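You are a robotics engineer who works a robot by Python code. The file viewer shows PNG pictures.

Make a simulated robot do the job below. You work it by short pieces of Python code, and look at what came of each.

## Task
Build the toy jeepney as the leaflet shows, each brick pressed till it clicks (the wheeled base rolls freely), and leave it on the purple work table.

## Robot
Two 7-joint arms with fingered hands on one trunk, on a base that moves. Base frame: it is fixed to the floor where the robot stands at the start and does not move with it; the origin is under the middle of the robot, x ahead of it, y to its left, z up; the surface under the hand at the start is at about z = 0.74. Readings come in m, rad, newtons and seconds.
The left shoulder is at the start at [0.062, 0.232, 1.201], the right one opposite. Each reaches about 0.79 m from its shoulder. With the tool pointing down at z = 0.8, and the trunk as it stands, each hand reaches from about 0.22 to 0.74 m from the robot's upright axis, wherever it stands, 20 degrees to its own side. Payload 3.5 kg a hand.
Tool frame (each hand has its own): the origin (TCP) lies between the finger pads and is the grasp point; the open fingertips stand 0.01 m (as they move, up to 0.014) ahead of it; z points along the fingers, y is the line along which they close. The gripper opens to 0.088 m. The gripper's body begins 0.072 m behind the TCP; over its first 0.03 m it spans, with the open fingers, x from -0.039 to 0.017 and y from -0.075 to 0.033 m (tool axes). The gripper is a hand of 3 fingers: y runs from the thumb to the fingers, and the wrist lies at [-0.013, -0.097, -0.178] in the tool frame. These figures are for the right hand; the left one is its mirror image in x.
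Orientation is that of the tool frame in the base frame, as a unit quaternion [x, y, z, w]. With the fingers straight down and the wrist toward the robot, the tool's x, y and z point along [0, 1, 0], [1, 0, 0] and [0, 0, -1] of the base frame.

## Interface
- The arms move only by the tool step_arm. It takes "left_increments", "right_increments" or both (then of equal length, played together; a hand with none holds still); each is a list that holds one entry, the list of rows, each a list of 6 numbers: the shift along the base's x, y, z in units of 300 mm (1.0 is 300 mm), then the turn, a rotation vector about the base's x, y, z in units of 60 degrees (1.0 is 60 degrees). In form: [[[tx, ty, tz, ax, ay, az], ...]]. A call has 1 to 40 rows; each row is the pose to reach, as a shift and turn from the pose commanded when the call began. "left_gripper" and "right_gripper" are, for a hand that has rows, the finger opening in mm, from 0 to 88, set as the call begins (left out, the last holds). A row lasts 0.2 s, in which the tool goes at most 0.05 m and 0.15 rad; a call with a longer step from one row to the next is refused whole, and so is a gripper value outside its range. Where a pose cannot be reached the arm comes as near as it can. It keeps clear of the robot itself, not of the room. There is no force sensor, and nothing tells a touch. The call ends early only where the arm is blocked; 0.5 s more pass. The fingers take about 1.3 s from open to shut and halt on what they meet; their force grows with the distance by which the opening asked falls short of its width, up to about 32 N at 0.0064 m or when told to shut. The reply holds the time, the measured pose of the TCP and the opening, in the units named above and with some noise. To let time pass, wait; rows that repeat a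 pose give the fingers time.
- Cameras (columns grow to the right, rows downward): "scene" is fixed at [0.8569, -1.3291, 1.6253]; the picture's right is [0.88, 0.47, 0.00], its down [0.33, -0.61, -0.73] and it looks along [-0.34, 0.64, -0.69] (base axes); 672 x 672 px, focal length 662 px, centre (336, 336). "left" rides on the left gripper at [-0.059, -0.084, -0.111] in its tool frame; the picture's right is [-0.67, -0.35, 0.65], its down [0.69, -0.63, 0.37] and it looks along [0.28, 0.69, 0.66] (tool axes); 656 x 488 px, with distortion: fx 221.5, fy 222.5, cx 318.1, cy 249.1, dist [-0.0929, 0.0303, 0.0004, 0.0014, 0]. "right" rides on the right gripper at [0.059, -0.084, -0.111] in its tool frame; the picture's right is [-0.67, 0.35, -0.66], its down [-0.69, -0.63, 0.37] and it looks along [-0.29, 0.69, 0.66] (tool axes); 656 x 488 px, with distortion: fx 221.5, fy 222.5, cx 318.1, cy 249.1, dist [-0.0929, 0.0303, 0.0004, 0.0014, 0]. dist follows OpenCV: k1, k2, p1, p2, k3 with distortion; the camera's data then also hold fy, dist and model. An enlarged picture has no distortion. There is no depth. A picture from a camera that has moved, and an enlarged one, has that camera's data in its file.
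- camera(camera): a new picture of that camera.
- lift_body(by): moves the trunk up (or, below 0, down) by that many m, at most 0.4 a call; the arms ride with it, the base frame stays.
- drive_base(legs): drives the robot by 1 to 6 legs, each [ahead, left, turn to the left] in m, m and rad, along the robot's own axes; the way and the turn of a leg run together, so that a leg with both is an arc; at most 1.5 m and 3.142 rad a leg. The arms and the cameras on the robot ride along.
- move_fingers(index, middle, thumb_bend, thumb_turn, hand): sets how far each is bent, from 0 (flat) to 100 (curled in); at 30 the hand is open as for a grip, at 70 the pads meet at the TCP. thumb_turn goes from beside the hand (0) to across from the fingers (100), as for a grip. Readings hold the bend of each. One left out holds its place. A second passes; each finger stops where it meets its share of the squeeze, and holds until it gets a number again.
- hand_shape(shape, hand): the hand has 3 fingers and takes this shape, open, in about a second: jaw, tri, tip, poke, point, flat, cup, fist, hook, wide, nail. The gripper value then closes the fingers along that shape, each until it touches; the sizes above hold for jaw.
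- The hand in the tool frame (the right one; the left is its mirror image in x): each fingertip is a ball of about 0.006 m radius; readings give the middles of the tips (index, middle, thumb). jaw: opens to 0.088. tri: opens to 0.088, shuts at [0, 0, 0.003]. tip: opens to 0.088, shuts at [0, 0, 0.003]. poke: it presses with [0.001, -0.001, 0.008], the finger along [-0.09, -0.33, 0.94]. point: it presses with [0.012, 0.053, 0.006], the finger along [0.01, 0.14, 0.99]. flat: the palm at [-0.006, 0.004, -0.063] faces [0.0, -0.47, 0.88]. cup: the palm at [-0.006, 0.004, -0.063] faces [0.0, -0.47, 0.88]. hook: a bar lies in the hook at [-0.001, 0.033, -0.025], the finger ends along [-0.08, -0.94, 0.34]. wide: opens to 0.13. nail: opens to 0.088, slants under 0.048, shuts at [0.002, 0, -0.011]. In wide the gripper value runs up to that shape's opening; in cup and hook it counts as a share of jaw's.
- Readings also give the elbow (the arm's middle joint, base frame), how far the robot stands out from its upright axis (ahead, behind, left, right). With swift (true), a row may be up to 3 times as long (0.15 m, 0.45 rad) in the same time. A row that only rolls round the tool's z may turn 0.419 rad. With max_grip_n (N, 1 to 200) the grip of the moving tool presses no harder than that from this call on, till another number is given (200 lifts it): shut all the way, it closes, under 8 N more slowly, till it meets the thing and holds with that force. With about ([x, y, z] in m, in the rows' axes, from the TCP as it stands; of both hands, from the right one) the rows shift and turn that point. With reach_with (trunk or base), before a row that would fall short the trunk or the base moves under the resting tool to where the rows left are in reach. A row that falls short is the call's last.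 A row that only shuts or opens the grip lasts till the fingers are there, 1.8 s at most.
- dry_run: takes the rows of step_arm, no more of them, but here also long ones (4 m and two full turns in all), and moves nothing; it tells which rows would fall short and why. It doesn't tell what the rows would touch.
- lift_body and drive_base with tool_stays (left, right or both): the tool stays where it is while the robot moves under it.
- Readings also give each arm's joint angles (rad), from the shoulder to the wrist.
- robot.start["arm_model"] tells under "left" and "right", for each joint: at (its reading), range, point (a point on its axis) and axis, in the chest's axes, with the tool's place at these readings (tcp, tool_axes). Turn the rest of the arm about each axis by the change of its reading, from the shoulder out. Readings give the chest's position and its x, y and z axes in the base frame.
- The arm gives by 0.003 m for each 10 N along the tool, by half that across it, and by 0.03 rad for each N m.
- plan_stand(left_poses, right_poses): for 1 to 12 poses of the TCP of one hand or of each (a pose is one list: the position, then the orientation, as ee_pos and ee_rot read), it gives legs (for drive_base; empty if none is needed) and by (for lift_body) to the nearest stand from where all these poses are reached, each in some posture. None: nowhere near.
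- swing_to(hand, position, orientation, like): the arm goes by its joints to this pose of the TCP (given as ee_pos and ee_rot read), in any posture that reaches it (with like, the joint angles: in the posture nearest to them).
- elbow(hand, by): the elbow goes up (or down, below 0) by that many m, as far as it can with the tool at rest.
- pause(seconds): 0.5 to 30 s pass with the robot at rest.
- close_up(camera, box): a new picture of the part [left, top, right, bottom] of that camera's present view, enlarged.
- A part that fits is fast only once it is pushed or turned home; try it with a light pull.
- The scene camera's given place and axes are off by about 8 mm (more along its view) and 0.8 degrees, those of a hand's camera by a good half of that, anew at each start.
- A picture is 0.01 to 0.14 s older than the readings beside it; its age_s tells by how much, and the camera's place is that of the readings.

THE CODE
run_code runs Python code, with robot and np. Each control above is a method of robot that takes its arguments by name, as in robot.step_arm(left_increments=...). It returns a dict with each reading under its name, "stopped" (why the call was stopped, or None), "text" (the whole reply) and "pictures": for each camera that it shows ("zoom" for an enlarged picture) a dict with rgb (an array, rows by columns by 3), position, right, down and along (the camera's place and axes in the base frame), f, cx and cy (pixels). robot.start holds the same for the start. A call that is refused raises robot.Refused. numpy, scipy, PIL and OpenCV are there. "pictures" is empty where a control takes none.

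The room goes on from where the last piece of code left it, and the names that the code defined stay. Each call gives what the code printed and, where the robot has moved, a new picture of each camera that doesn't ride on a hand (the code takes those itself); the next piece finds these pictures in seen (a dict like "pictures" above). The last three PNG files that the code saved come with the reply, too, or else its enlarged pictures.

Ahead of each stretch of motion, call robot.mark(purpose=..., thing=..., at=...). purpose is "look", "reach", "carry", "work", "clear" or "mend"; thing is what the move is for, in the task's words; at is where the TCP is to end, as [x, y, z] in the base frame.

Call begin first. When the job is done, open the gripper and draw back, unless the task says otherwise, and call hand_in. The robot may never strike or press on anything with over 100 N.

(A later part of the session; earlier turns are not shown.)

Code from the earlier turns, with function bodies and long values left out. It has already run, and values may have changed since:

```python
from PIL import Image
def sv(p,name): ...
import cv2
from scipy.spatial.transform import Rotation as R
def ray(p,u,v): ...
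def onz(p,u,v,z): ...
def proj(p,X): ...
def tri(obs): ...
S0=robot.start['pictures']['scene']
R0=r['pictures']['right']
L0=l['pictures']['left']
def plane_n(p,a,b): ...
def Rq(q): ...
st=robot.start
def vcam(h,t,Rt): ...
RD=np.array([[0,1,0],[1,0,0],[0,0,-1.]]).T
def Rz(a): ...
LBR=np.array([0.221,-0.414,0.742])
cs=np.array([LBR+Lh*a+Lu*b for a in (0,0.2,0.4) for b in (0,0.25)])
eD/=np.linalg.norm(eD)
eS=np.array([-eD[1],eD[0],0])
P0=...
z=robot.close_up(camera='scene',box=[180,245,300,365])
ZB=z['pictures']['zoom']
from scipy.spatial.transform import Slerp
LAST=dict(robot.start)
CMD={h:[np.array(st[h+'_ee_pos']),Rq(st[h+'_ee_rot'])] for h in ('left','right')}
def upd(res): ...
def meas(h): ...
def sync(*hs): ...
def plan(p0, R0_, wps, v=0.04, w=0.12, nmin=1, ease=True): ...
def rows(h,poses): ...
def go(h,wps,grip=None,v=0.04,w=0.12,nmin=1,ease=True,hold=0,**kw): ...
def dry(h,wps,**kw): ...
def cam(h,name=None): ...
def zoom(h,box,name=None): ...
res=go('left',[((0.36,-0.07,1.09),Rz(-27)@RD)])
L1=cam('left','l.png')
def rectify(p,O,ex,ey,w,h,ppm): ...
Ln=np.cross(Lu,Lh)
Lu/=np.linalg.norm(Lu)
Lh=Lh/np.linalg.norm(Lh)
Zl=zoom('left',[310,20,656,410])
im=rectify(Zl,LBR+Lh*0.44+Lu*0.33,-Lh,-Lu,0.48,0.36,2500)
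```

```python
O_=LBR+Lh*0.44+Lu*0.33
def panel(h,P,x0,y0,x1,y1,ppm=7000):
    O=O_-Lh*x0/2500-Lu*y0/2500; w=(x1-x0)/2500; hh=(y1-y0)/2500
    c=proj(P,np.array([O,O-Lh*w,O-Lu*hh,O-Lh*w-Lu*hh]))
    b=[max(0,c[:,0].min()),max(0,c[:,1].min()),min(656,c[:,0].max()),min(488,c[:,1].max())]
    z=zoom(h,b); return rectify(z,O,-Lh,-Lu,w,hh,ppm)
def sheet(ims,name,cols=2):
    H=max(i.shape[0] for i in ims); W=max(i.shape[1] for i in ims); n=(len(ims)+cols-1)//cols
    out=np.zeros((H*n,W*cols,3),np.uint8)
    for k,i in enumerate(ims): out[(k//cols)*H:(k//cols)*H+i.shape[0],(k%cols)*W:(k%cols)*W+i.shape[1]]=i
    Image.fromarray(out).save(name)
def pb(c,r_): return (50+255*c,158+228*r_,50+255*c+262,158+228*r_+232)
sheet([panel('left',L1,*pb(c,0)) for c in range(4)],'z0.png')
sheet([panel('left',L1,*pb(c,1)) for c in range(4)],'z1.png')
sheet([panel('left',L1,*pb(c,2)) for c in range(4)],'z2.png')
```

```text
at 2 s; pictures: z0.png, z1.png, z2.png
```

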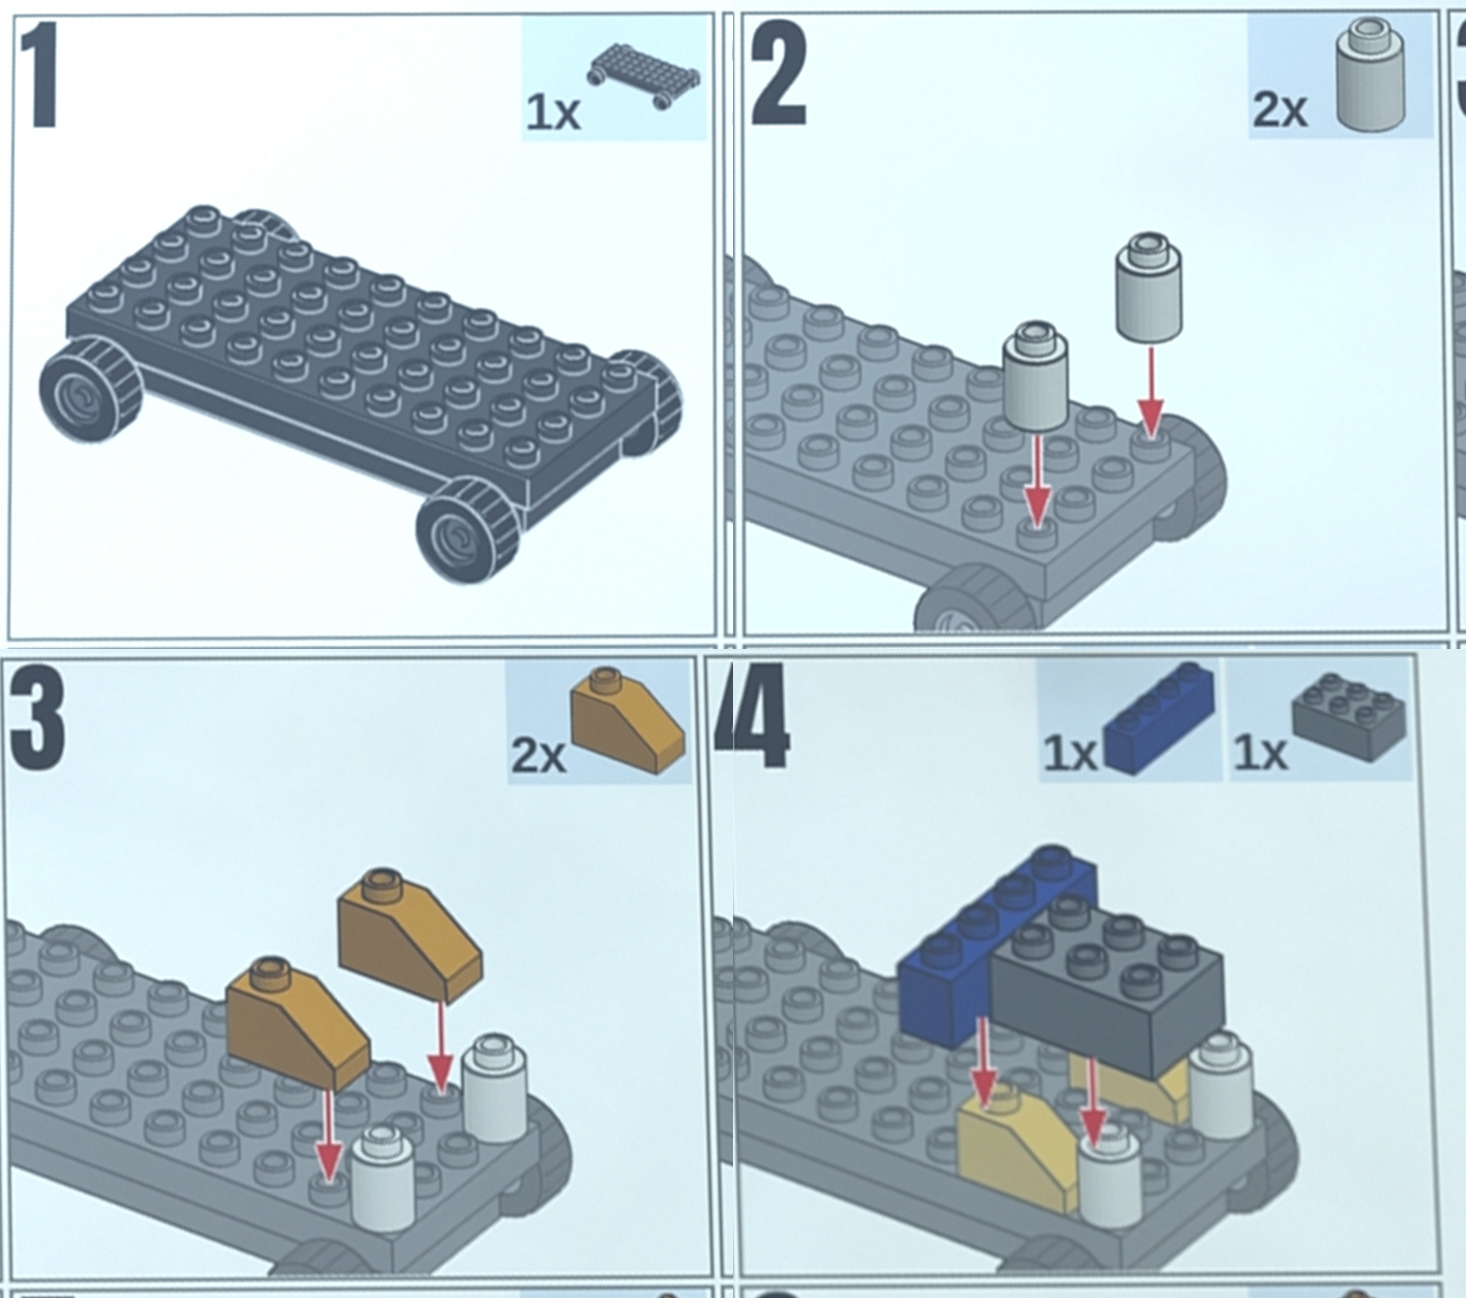

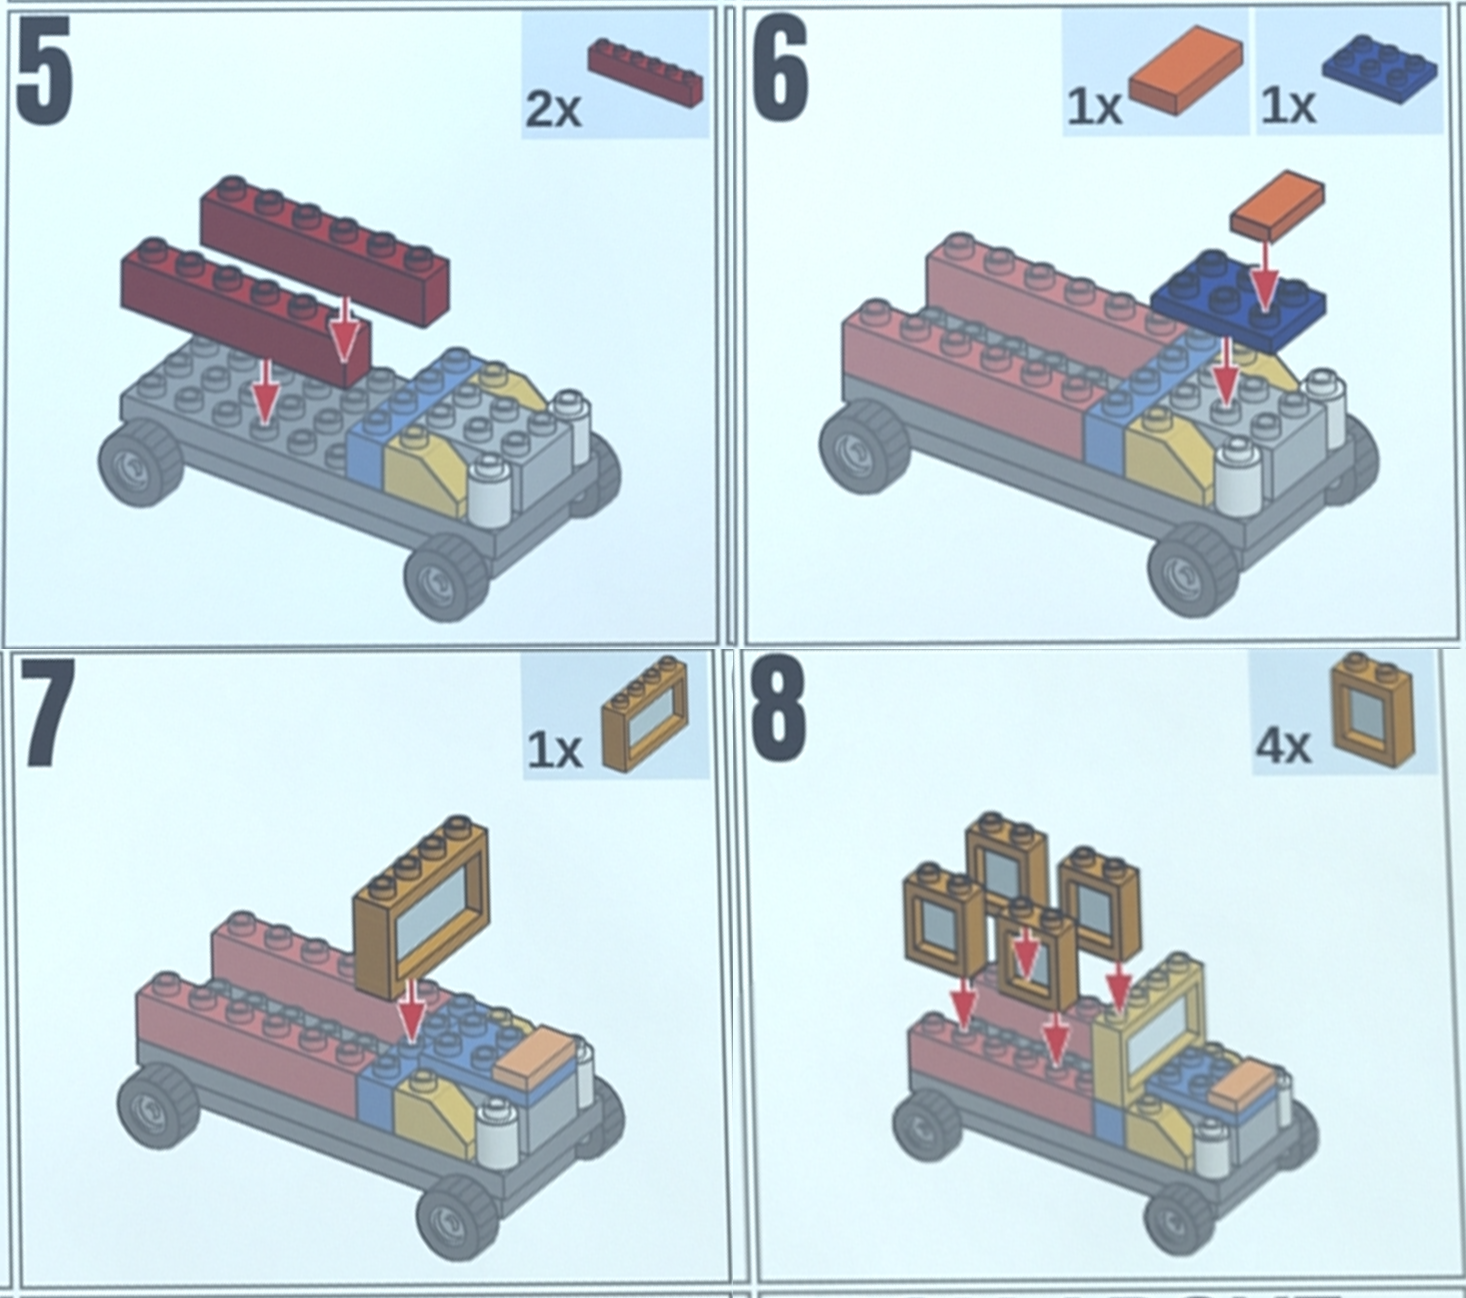

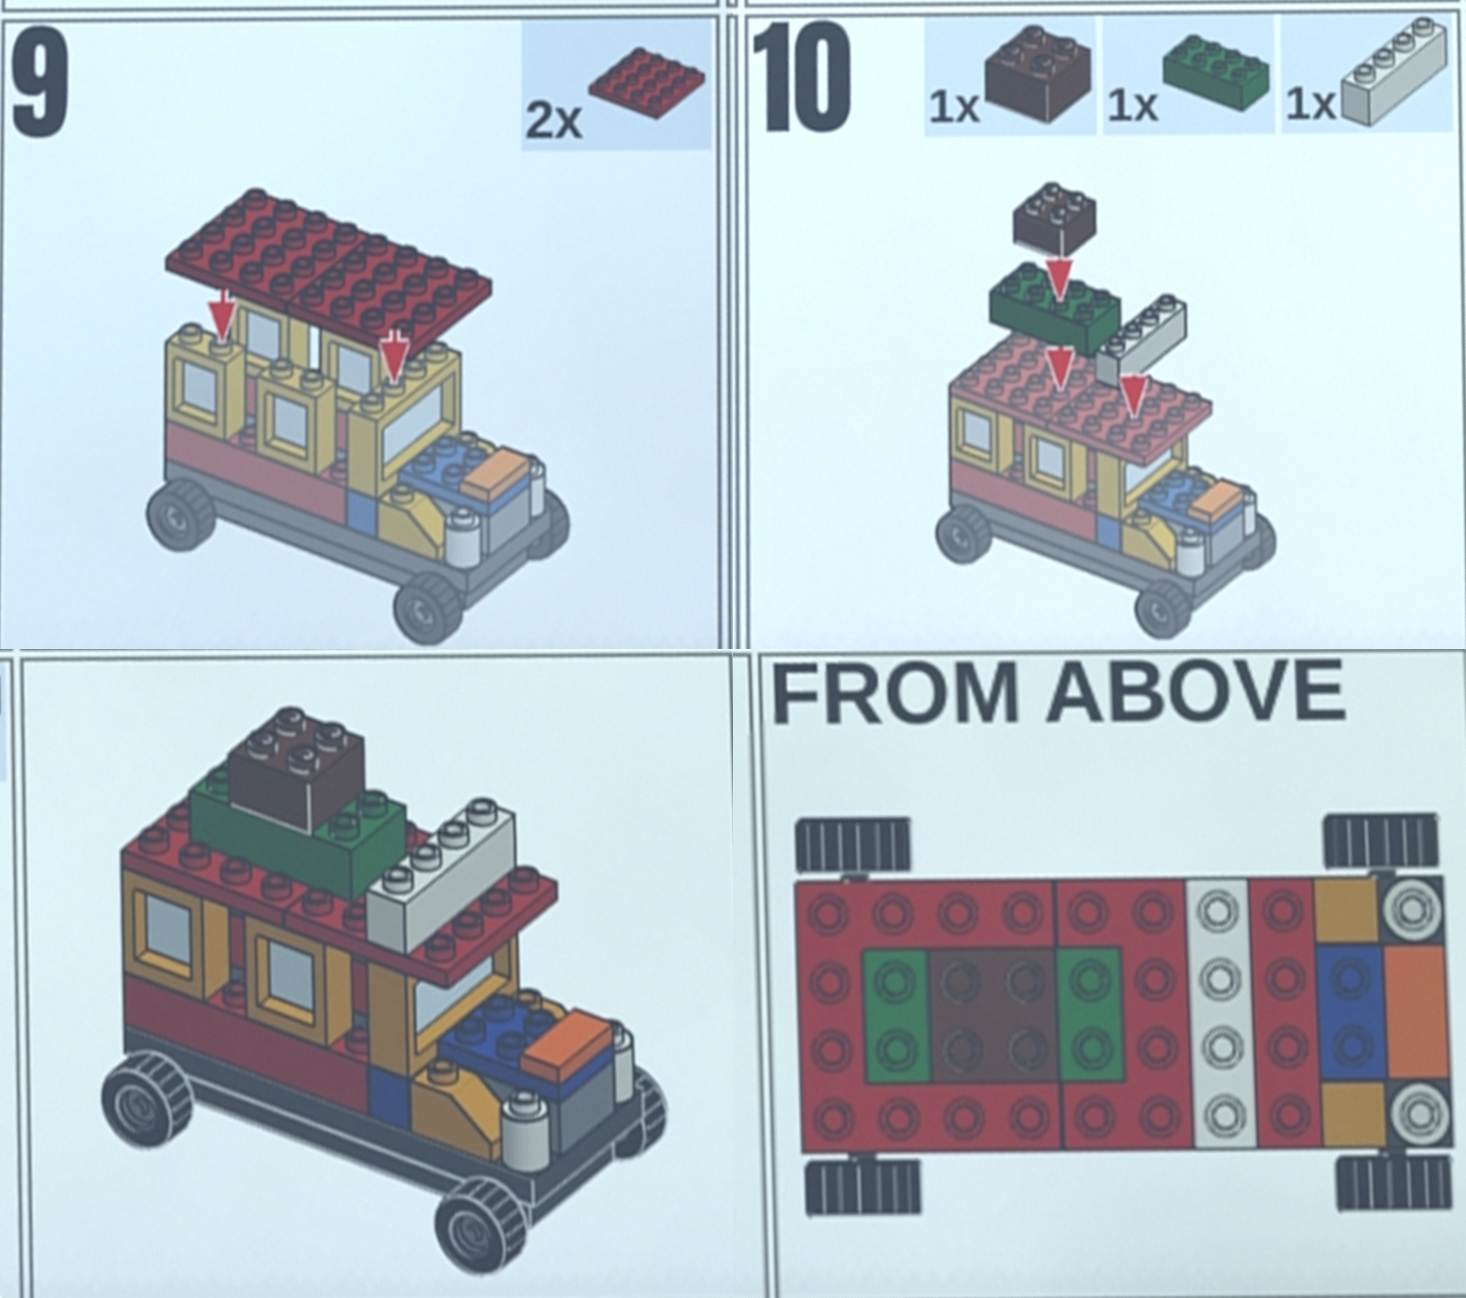

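```python
def sd(X): return np.round([X@eS,X@eD,X[2]],3)
print('coffee leg',sd(onz(S0,580,585,0)))
for zc in (0.35,0.4,0.45): print(zc,sd(onz(S0,588,482,zc)),sd(onz(S0,672,412,zc)),sd(onz(S0,672,550,zc)))
print('table legs',sd(onz(S0,506,505,0)))
print('desk legs',sd(onz(S0,65,315,0)),sd(onz(S0,32,270,0)))
print('cabinet',sd(onz(S0,205,212,0)),'wall',sd(onz(S0,0,275,0)),sd(onz(S0,190,208,0)),sd(onz(S0,672,312,0)),sd(onz(S0,440,185,0)))
for uv in [(430,131),(296,277),(471,197)]:
    print(uv,[sd(onz(L0,*uv,z)) for z in (0.4,)])
for uv in [(173,45),(318,205),(250,72)]:
    print(uv,[sd(onz(R0,*uv,z)) for z in (0.4,)])
print('bench',sd(onz(L0,467,124,0)),sd(onz(L0,475,90,0)),sd(onz(L0,610,0,0)))
for z in (0.765,0.775): 
    a=onz(ZB,108,326,z);b=onz(ZB,470,197,z);c=onz(ZB,160,401,z); print(np.linalg.norm(a-b)/9,np.linalg.norm(a-c)/3)
for i in range(5):
    p=robot.camera(camera='right'); q=p['pictures']['right']; print(q['position'],q['along'],q['right'],[k for k in p.keys()])
```

```text
coffee leg [0.139 1.079 0.   ]
0.35 [0.141 0.99  0.35 ] [0.478 0.982 0.35 ] [0.146 1.201 0.35 ]
0.4 [0.103 1.004 0.4  ] [0.427 0.996 0.4  ] [0.108 1.207 0.4  ]
0.45 [0.065 1.018 0.45 ] [0.376 1.01  0.45 ] [0.07  1.213 0.45 ]
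table legs [0.16  0.805 0.   ]
desk legs [-0.556 -0.716  0.   ] [-0.568 -1.059  0.   ]
cabinet [ 0.187 -1.023  0.   ] wall [-0.68  -1.101  0.   ] [ 0.148 -1.092  0.   ] [1.264 0.599 0.   ] [ 1.186 -0.575  0.   ]
(430, 131) [array([0.084, 1.459, 0.4  ])]
(296, 277) [array([0.985, 0.979, 0.4  ])]
(471, 197) [array([0.063, 1.016, 0.4  ])]
(173, 45) [array([1.02 , 0.999, 0.4  ])]
(318, 205) [array([0.087, 1.44 , 0.4  ])]
(250, 72) [array([1.045, 1.45 , 0.4  ])]
bench [-0.134  1.812  0.   ] [-0.273  2.063  0.   ] [-0.792  2.047  0.   ]
0.015896083099642667 0.015554309964232913
0.01571130938001415 0.01537350896499741
[ 0.3005 -0.3528  1.141 ] [ 0.6948 -0.2858 -0.66  ] [ 0.3482 -0.6691  0.6564] ['stopped', 'text', 'taken', 'pictures']
[ 0.3005 -0.3528  1.141 ] [ 0.6948 -0.2858 -0.66  ] [ 0.3482 -0.6691  0.6564] ['stopped', 'text', 'taken', 'pictures']
[ 0.3005 -0.3528  1.141 ] [ 0.6948 -0.2858 -0.66  ] [ 0.3482 -0.6691  0.6564] ['stopped', 'text', 'taken', 'pictures']
[ 0.3005 -0.3528  1.141 ] [ 0.6948 -0.2858 -0.66  ] [ 0.3482 -0.6691  0.6564] ['stopped', 'text', 'taken', 'pictures']
[ 0.3005 -0.3528  1.141 ] [ 0.6948 -0.2858 -0.66  ] [ 0.3482 -0.6691  0.6564] ['stopped', 'text', 'taken', 'pictures']
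at 2 s; pictures: none, as the robot has not moved
```

```python
def zs(u,v,w=112): return zoom('scene',[u-w/2,v-w/2,u+w/2,v+w/2])
ZS={}
for k,uv in dict(a=(160,330),b=(115,435),c=(225,425),d=(300,385),e=(415,345),f=(490,305),g=(205,480)).items(): ZS[k]=zs(*uv)
sheet([ZS[k]['rgb'] for k in 'abcd'],'z0.png'); sheet([ZS[k]['rgb'] for k in 'efg'],'z1.png')
print({k:v for k,v in ZS['a'].items() if k!='rgb'})
```

```text
{'position': array([ 0.8569, -1.3291,  1.6253]), 'right': array([0.8814, 0.4724, 0.    ]), 'down': array([ 0.3253, -0.6069, -0.7252]), 'along': array([-0.3426,  0.6392, -0.6885]), 'f': 3971.8, 'cx': 1392.0, 'cy': 372.0, 'age_s': 0.017}
at 2 s; pictures: z0.png, z1.png
```

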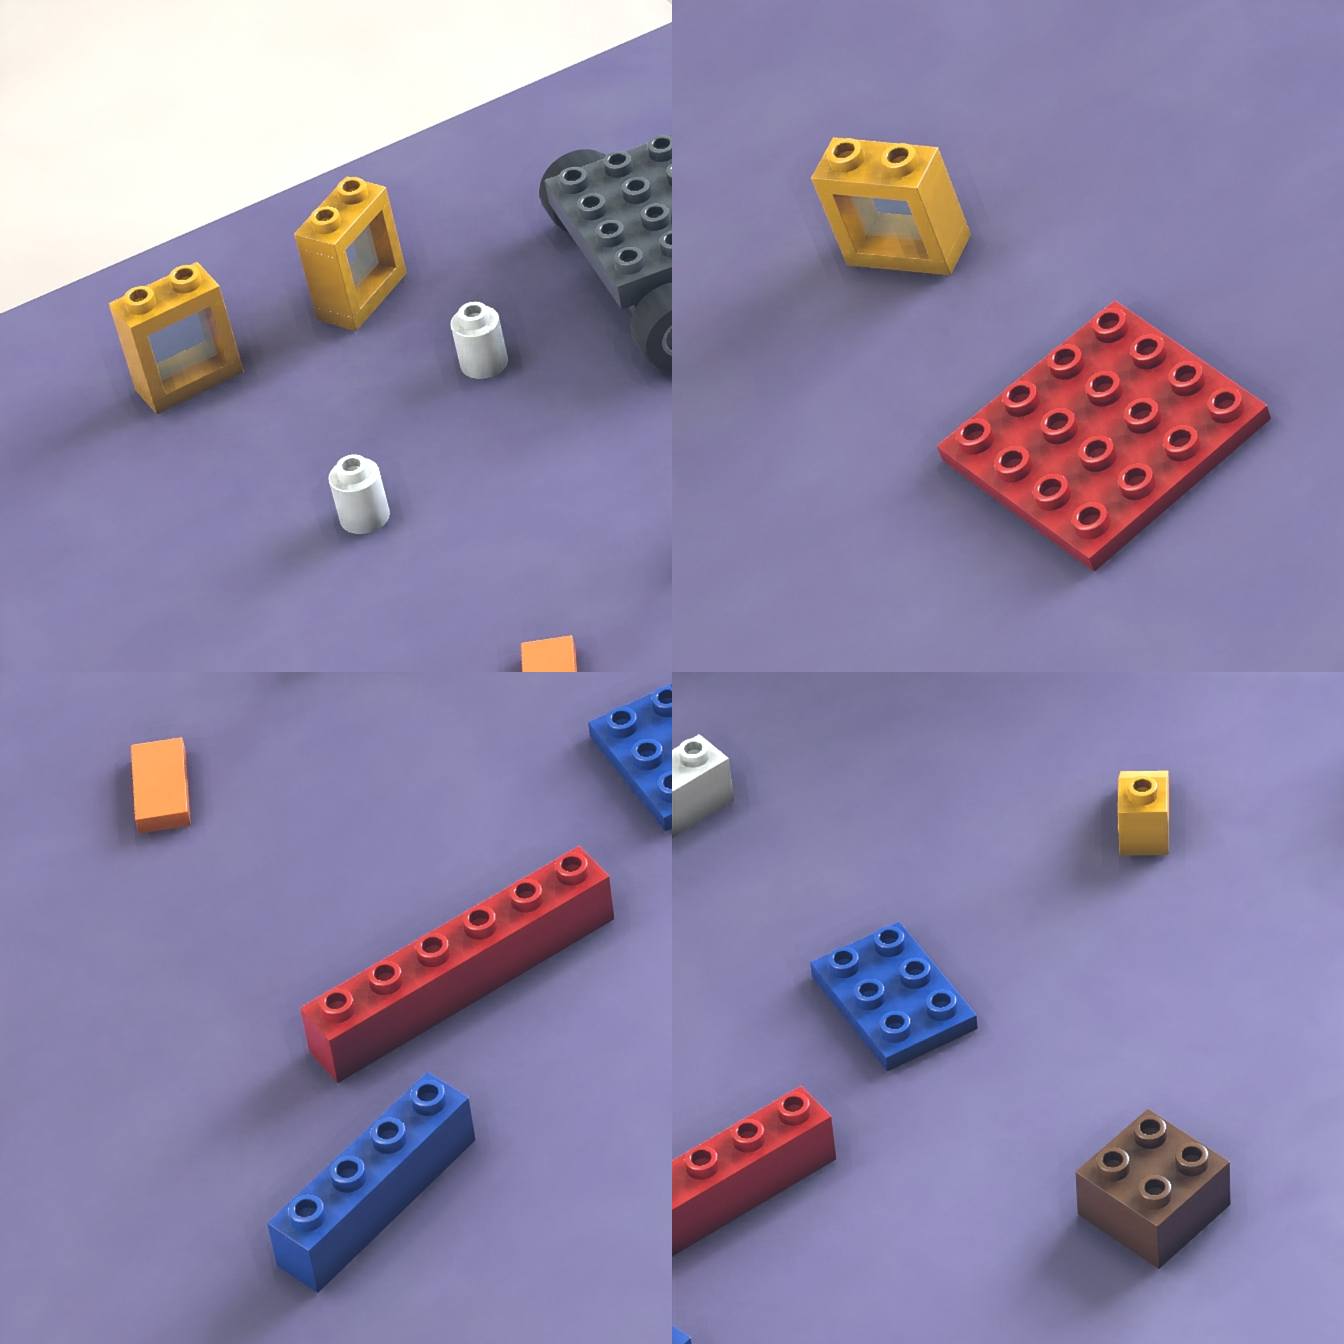

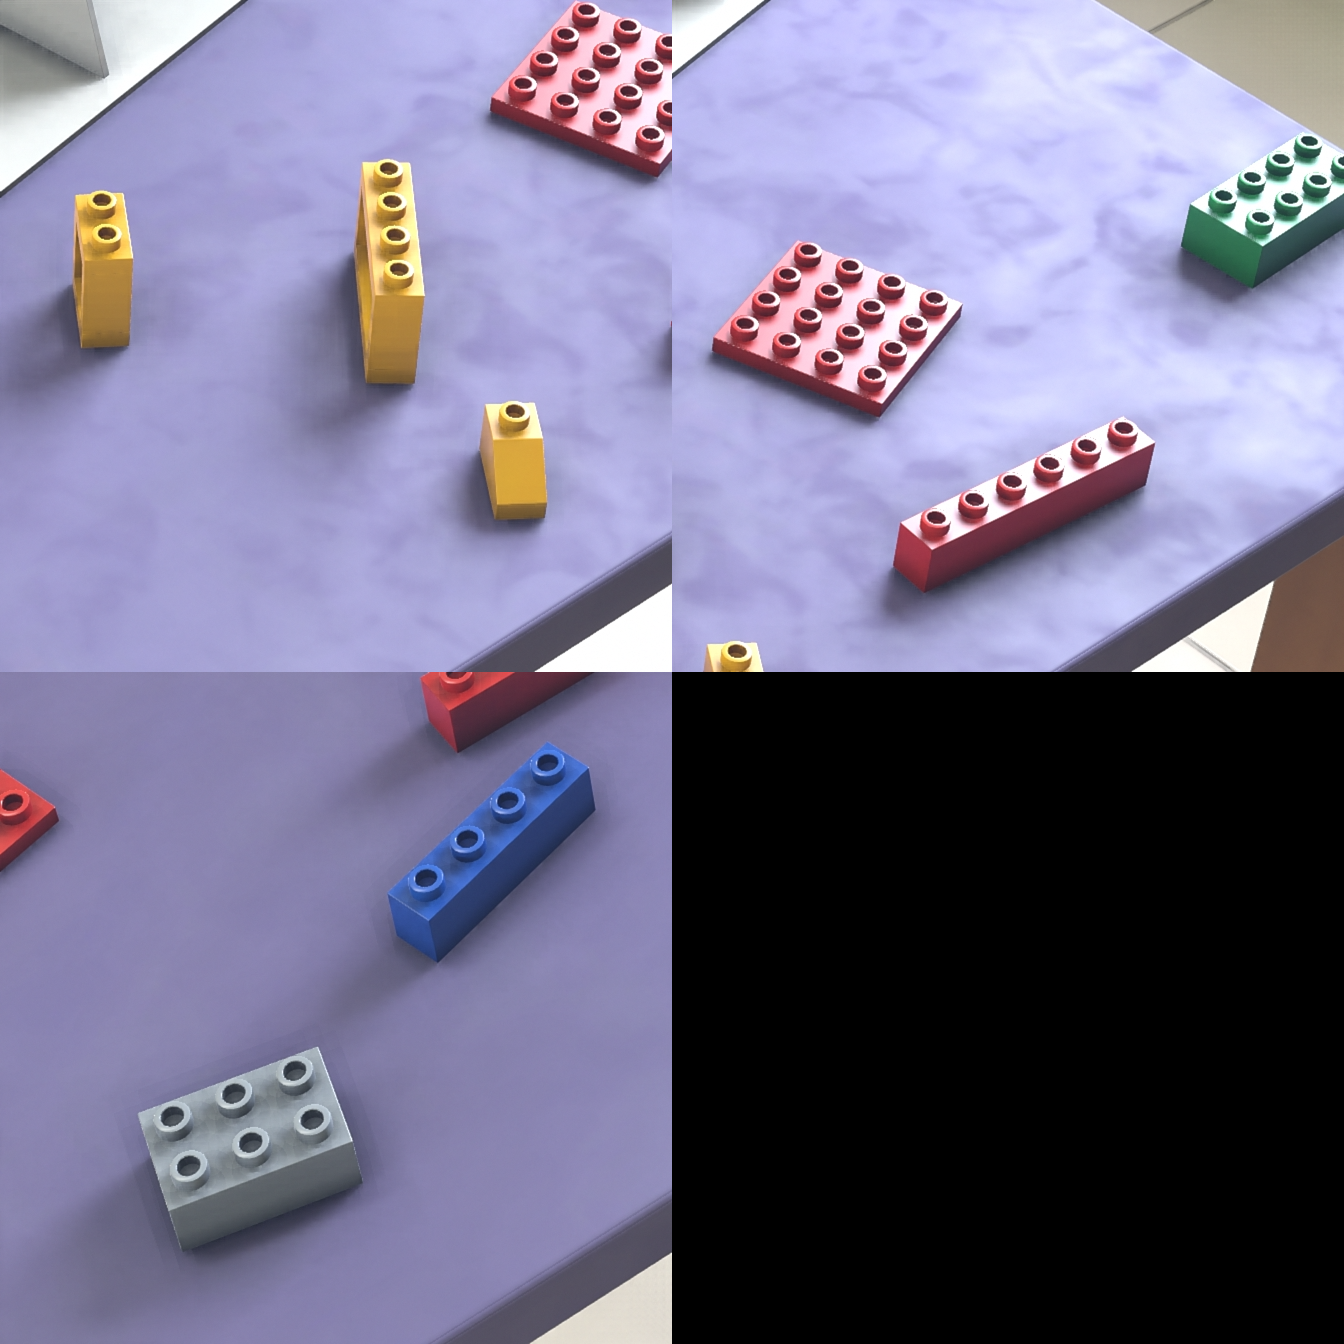

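```python
Za=zoom('left',[480,330,656,488],'z0.png'); Zb=zoom('scene',[160,0,420,290],'z1.png')
print(proj(L1,S0['position']),proj(R0,S0['position']))
for h,sg in (('left',1),('right',-1)):
  for x,y,yaw in [(0.76,0.23,0),(0.78,0.23,0),(0.8,0.23,0),(0.76,0.23,30),(0.7,0.23,80),(0.7,0.23,-80),(0.7,0.0,0),(0.45,0.0,0),(0.45,0,90),(0.45,0,-90),(0.38,0,0),(0.33,0.2,0)]:
    if h=='left':
        pose=[x,y*sg,0.77]+list(R.from_matrix(Rz(yaw*sg)@RD).as_quat())
        res=robot.plan_stand(**{h+'_poses':[pose]})
        print(h,x,y,yaw,res['text'][:200])
```

```text
[[ -2339.79166084 -39468.2361129 ]] [[3195.31575259  605.32537632]]
left 0.76 0.23 0 legs: [[0.0, 0.0, -0.262]]
by: -0.2
left 0.78 0.23 0 legs: [[0.0, 0.0, -0.262]]
by: -0.2
left 0.8 0.23 0 legs: [[0.0, 0.075, 0.0], [0.0, 0.0, -0.524]]
by: -0.2
left 0.76 0.23 30 legs: [[0.0, 0.0, -0.262]]
by: -0.2
left 0.7 0.23 80 legs: [[0.0, 0.0, -0.262]]
by: -0.2
left 0.7 0.23 -80 legs: [[0.0, 0.075, 0.0], [0.0, 0.0, -0.524]]
by: -0.2
left 0.7 0.0 0 legs: [[0.0, -0.075, 0.0]]
by: -0.2
left 0.45 0.0 0 legs: []
by: 0.0
left 0.45 0 90 legs: []
by: -0.2
left 0.45 0 -90 legs: []
by: -0.1
left 0.38 0 0 legs: []
by: 0.0
left 0.33 0.2 0 legs: []
by: 0.0
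at 2 s; pictures: scene, z0.png, z1.png
```

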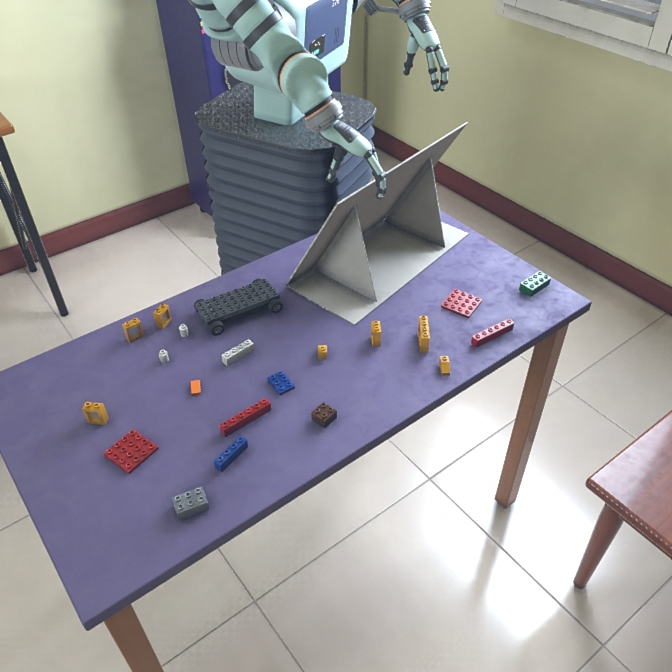

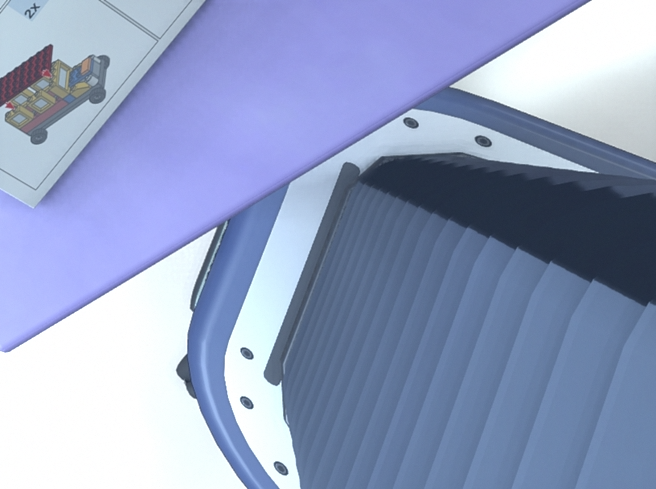

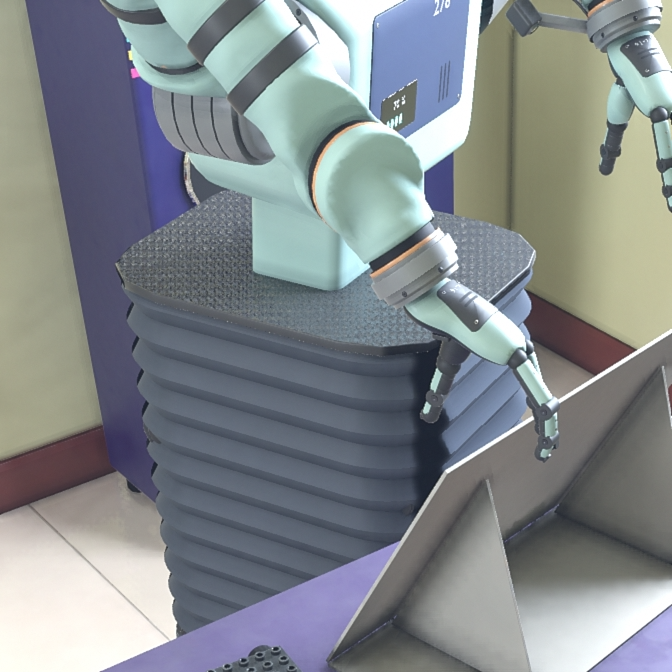

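```python
for zc in (0.9,0.95,1.0): print(zc,[onz(Zb,*uv,zc).round(3)[:2] for uv in [(117,262),(135,292),(385,350),(440,343),(535,255),(510,228)]])
Zt=zoom('scene',[0,0,672,672])
# view as seen from the far side: x to the right = +s, up = -d
im=rectify(S0,eS*-0.95+eD*0.25+np.array([0,0,0.75]),eS,eD,1.2,0.65,1100).copy()
for s in np.arange(-0.9,0.25,0.1):
    x=int((s+0.95)*1100); cv2.line(im,(x,0),(x,im.shape[0]),(255,255,255),1); cv2.putText(im,f'{s:.1f}',(x+2,12),0,0.45,(0,0,0),1)
for d in np.arange(0.3,0.9,0.1):
    y=int((d-0.25)*1100); cv2.line(im,(0,y),(im.shape[1],y),(255,255,255),1); cv2.putText(im,f'{d:.1f}',(2,y-2),0,0.45,(0,0,0),1)
Image.fromarray(im).save('z0.png')
```

```text
0.9 [array([-0.187, -0.116]), array([-0.128, -0.163]), array([ 0.16 , -0.148]), array([ 0.201, -0.111]), array([0.198, 0.11 ]), array([0.144, 0.158])]
0.95 [array([-0.115, -0.199]), array([-0.06 , -0.243]), array([ 0.208, -0.23 ]), array([ 0.246, -0.195]), array([0.243, 0.011]), array([0.194, 0.055])]
1.0 [array([-0.043, -0.283]), array([ 0.008, -0.324]), array([ 0.256, -0.311]), array([ 0.291, -0.279]), array([ 0.289, -0.089]), array([ 0.243, -0.047])]
at 2 s; pictures: z0.png
```

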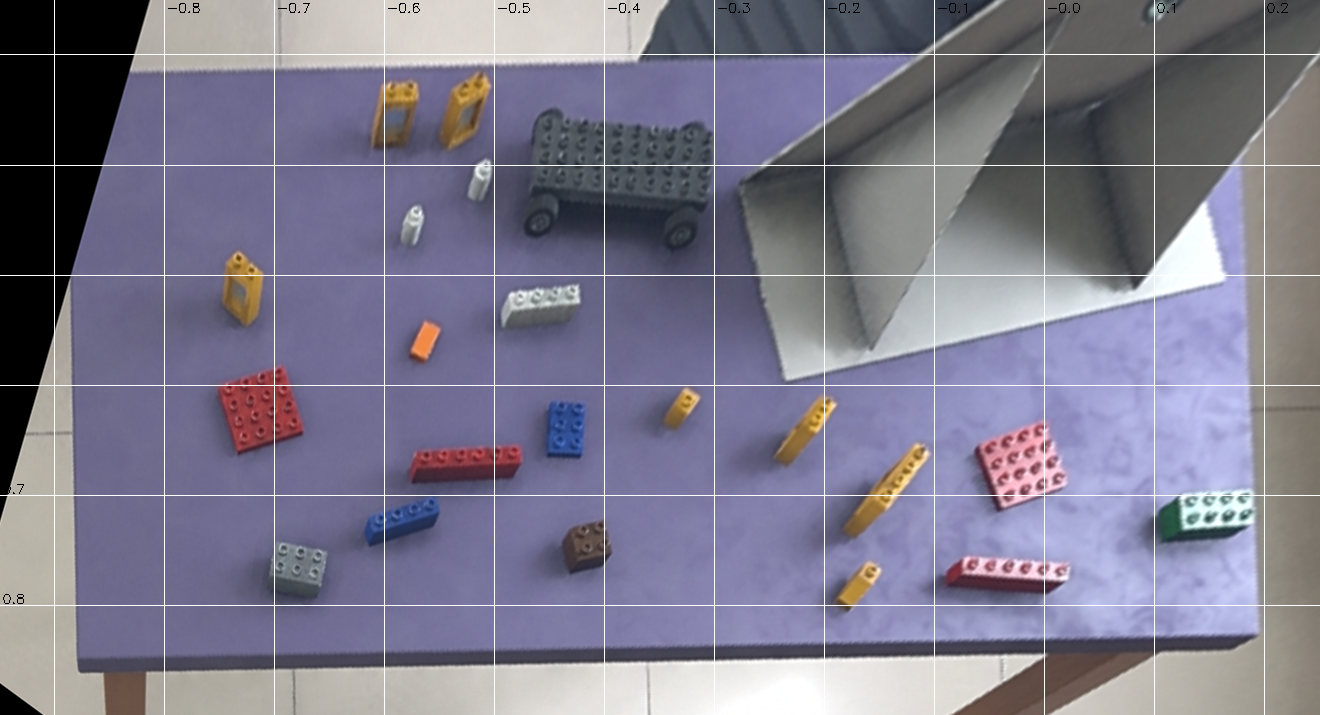

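```python
for t in [(0.383,-0.41,1.07),(0.42,-0.43,1.07),(0.45,-0.40,1.07)]:
    print(t,dry('right',[(np.array(t),RD)]))
print(tri([(S0,336,206),(L1,527,10)]))
print(tri([(R0,88,472),(L1,655,170)]))
# floor map of what the cameras have seen so far
ims=[rectify(p,eS*-2.0+eD*-1.0,eS,eD,3.0,3.2,200) for p in (S0,R0,L1)]
for im in ims:
    for s in np.arange(-2,1,0.5):
        x=int((s+2)*200); cv2.line(im,(x,0),(x,im.shape[0]),(255,0,0),1); cv2.putText(im,f'{s:.1f}',(x+2,12),0,0.45,(255,0,0),1)
    for d in np.arange(-1,2.2,0.5):
        y=int((d+1)*200); cv2.line(im,(0,y),(im.shape[1],y),(255,0,0),1); cv2.putText(im,f'{d:.1f}',(2,y-2),0,0.45,(255,0,0),1)
sheet(ims,'z0.png',3)
```

```text
(0.383, -0.41, 1.07) every row is in reach
(0.42, -0.43, 1.07) every row is in reach
(0.45, -0.4, 1.07) every row is in reach
(array([ 0.36825004, -0.44239459,  0.98584918]), [np.float64(0.012079295325323728), np.float64(0.01207929532532371)])
(array([ 0.21639361, -0.41864105,  0.71972402]), [np.float64(4.982531299484149e-05), np.float64(4.982531299479626e-05)])
at 2 s; pictures: scene, z0.png
```

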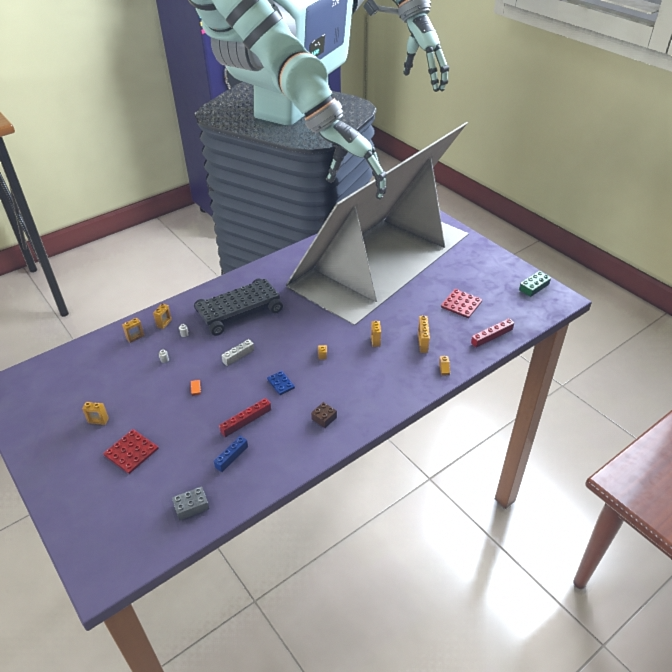

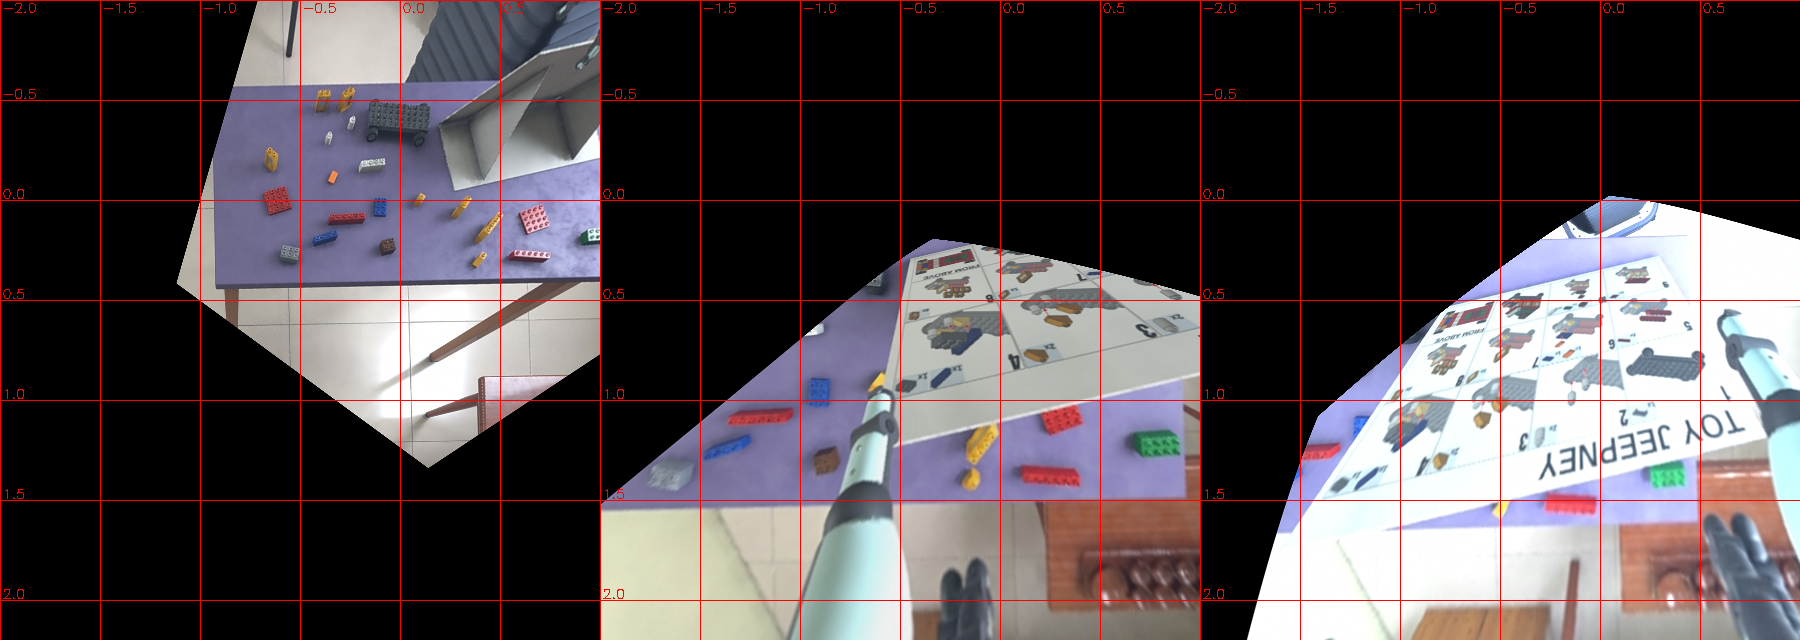

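```python
AZ=np.arctan2(eD[1],eD[0])
def W(s,d,z=0): return eS*s+eD*d+np.array([0,0,z])
def leg(p0,p1):
    # poses (x,y,heading) -> constant twist
    th=p1[2]-p0[2]; c,s_=np.cos(p0[2]),np.sin(p0[2]); dx=np.array([[c,s_],[-s_,c]])@(np.array(p1[:2])-p0[:2])
    V=np.eye(2) if abs(th)<1e-6 else np.array([[np.sin(th),-(1-np.cos(th))],[1-np.cos(th),np.sin(th)]])/th
    return [float(v) for v in np.r_[np.linalg.solve(V,dx),th]]
def tp(s,d,h): return np.r_[W(s,d)[:2],AZ+np.radians(h)]
def rpose(): return np.array(LAST['robot x, y, heading'])
def rsd():
    p=rpose(); return np.round([p[:2]@eS[:2],p[:2]@eD[:2],np.degrees(p[2]-AZ)],3)
VIEWS=[]
robot.mark(purpose='reach',thing='wheeled base (way round the table, clear of the leaflet)',at=[0.40,-0.42,1.065])
go('right',[((0.40,-0.42,1.065),RD)])
lg=leg(rpose(),tp(-0.65,-0.09,-10)); print(lg)
robot.mark(purpose='reach',thing='wheeled base (way round the table)',at=[float(v) for v in W(-1.13,0.23,1.065)])
res=upd(robot.drive_base(legs=[lg])); print(res['text']); sync(); print(rsd())
L2=cam('left','l.png'); R2=cam('right','r.png')
```

```text
right at [ 0.3999 -0.4194  1.066 ] err mm [-0.1  0.6  1. ] deg [-0.08  0.08  0.16] grip 0.0874
[-0.18077004194040067, -0.6434615968634997, -0.6182452378280685]
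clock: 7.3
left_ee_pos: [-0.126, -0.824, 1.0909]
left_ee_rot: [0.974, 0.226, -0.003, 0.002]
left_grip_width: 0.0877
left_shape: jaw
left_bend: [30.0, 30.0, 30.0, 97.0]
left_fingertips: [[-0.0053, 0.0493, 0.0019], [0.01, 0.0503, 0.0034], [0.0003, -0.0498, 0.0012]]
left_joint angles: [2.101, 0.663, -1.45, 2.15, -2.272, 1.457, -1.957]
left_elbow: [0.0468, -0.5404, 1.3428]
right_ee_pos: [-0.3042, -1.1294, 1.0659]
right_ee_rot: [0.894, 0.448, -0.002, 0.0]
right_grip_width: 0.0874
right_shape: jaw
right_bend: [30.0, 30.0, 30.0, 97.0]
right_fingertips: [[0.0049, 0.0485, 0.0019], [-0.0089, 0.05, 0.0035], [0.0001, -0.0506, 0.0009]]
right_joint angles: [0.328, 2.384, -0.531, 2.176, 1.984, -0.442, 0.574]
right_elbow: [-0.6033, -0.9506, 1.3847]
trunk travel left (down, up): [-0.255, 0.2]
robot x, y, heading: [-0.3748, -0.5629, -0.648]
stands out: [0.464, 0.264, 0.329, 0.527]
chest position: [-0.3697, -0.5589, 1.1797]
chest axes: [[0.7953, -0.5962, -0.1093], [0.5998, 0.8002, -0.0004], [0.0877, -0.0653, 0.994]]
[ -0.669  -0.096 -11.59 ]
at 7 s; pictures: scene, l.png, r.png
```

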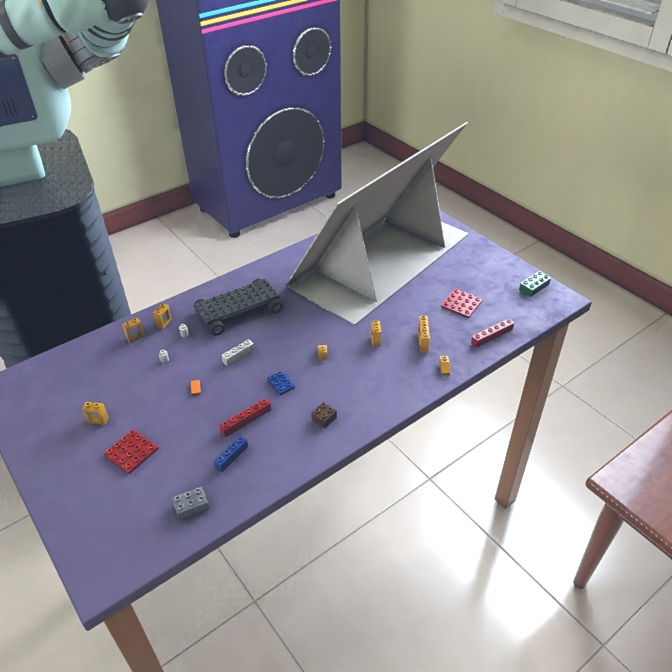

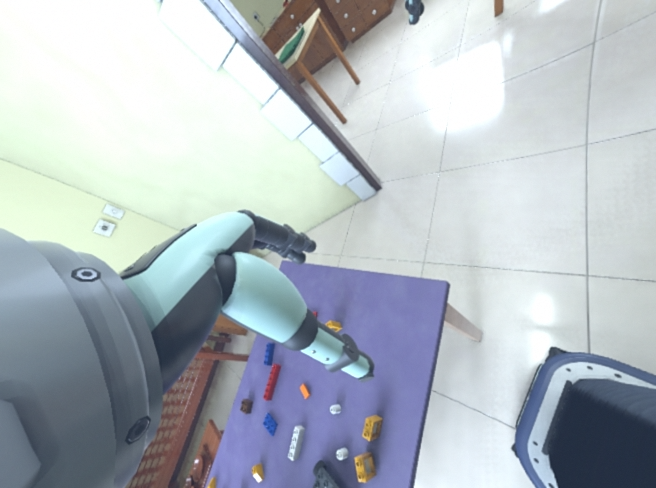

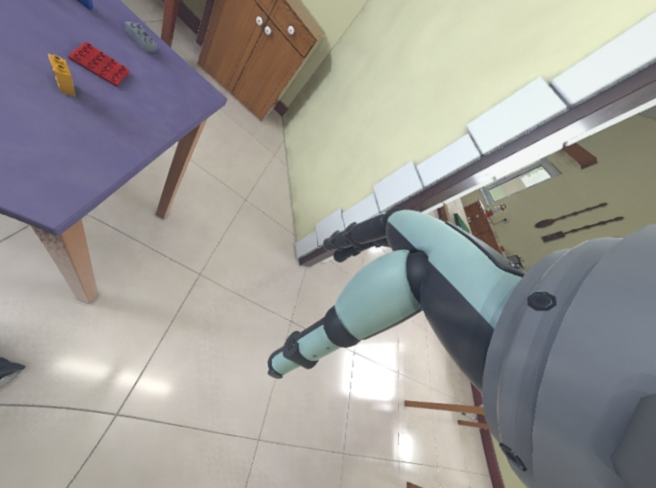

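```python
def floormap(ps,name):
    ims=[]
    for p in ps:
        im=rectify(p,eS*-2.4+eD*-0.6,eS,eD,2.6,3.0,250).copy()
        for s in np.arange(-2.25,0.2,0.25):
            x=int((s+2.4)*250); cv2.line(im,(x,0),(x,im.shape[0]),(255,0,0),1); cv2.putText(im,f'{s:.2f}',(x+2,12),0,0.4,(255,0,0),1)
        for d in np.arange(-0.5,2.4,0.25):
            y=int((d+0.6)*250); cv2.line(im,(0,y),(im.shape[1],y),(255,0,0),1); cv2.putText(im,f'{d:.2f}',(2,y-2),0,0.4,(255,0,0),1)
        ims.append(im)
    sheet(ims,name,2)
floormap([L2,R2],'z0.png')
for uv in [(381,187),(362,201),(310,228),(480,340)]: print('L',sd(onz(L2,*uv,0)))
for uv in [(302,267),(296,258),(282,118),(160,218),(88,302)]: print('R',sd(onz(R2,*uv,0)))
print(sd(onz(L2,448,281,0.74)),sd(onz(L2,282,262,0.74)),sd(onz(R2,226,99,0.74)),sd(onz(R2,58,230,0.74)))
```

```text
L [-1.699  1.014  0.   ]
L [-1.592  1.151  0.   ]
L [-1.362  1.642  0.   ]
L [-0.837  0.283  0.   ]
R [-1.728  1.018  0.   ]
R [-1.658  1.053  0.   ]
R [-0.987  2.38   0.   ]
R [-0.856  0.758  0.   ]
R [-0.876  0.295  0.   ]
[-0.899  0.26   0.74 ] [-0.874  0.805  0.74 ] [-0.891  0.815  0.74 ] [-0.911  0.269  0.74 ]
at 7 s; pictures: z0.png
```

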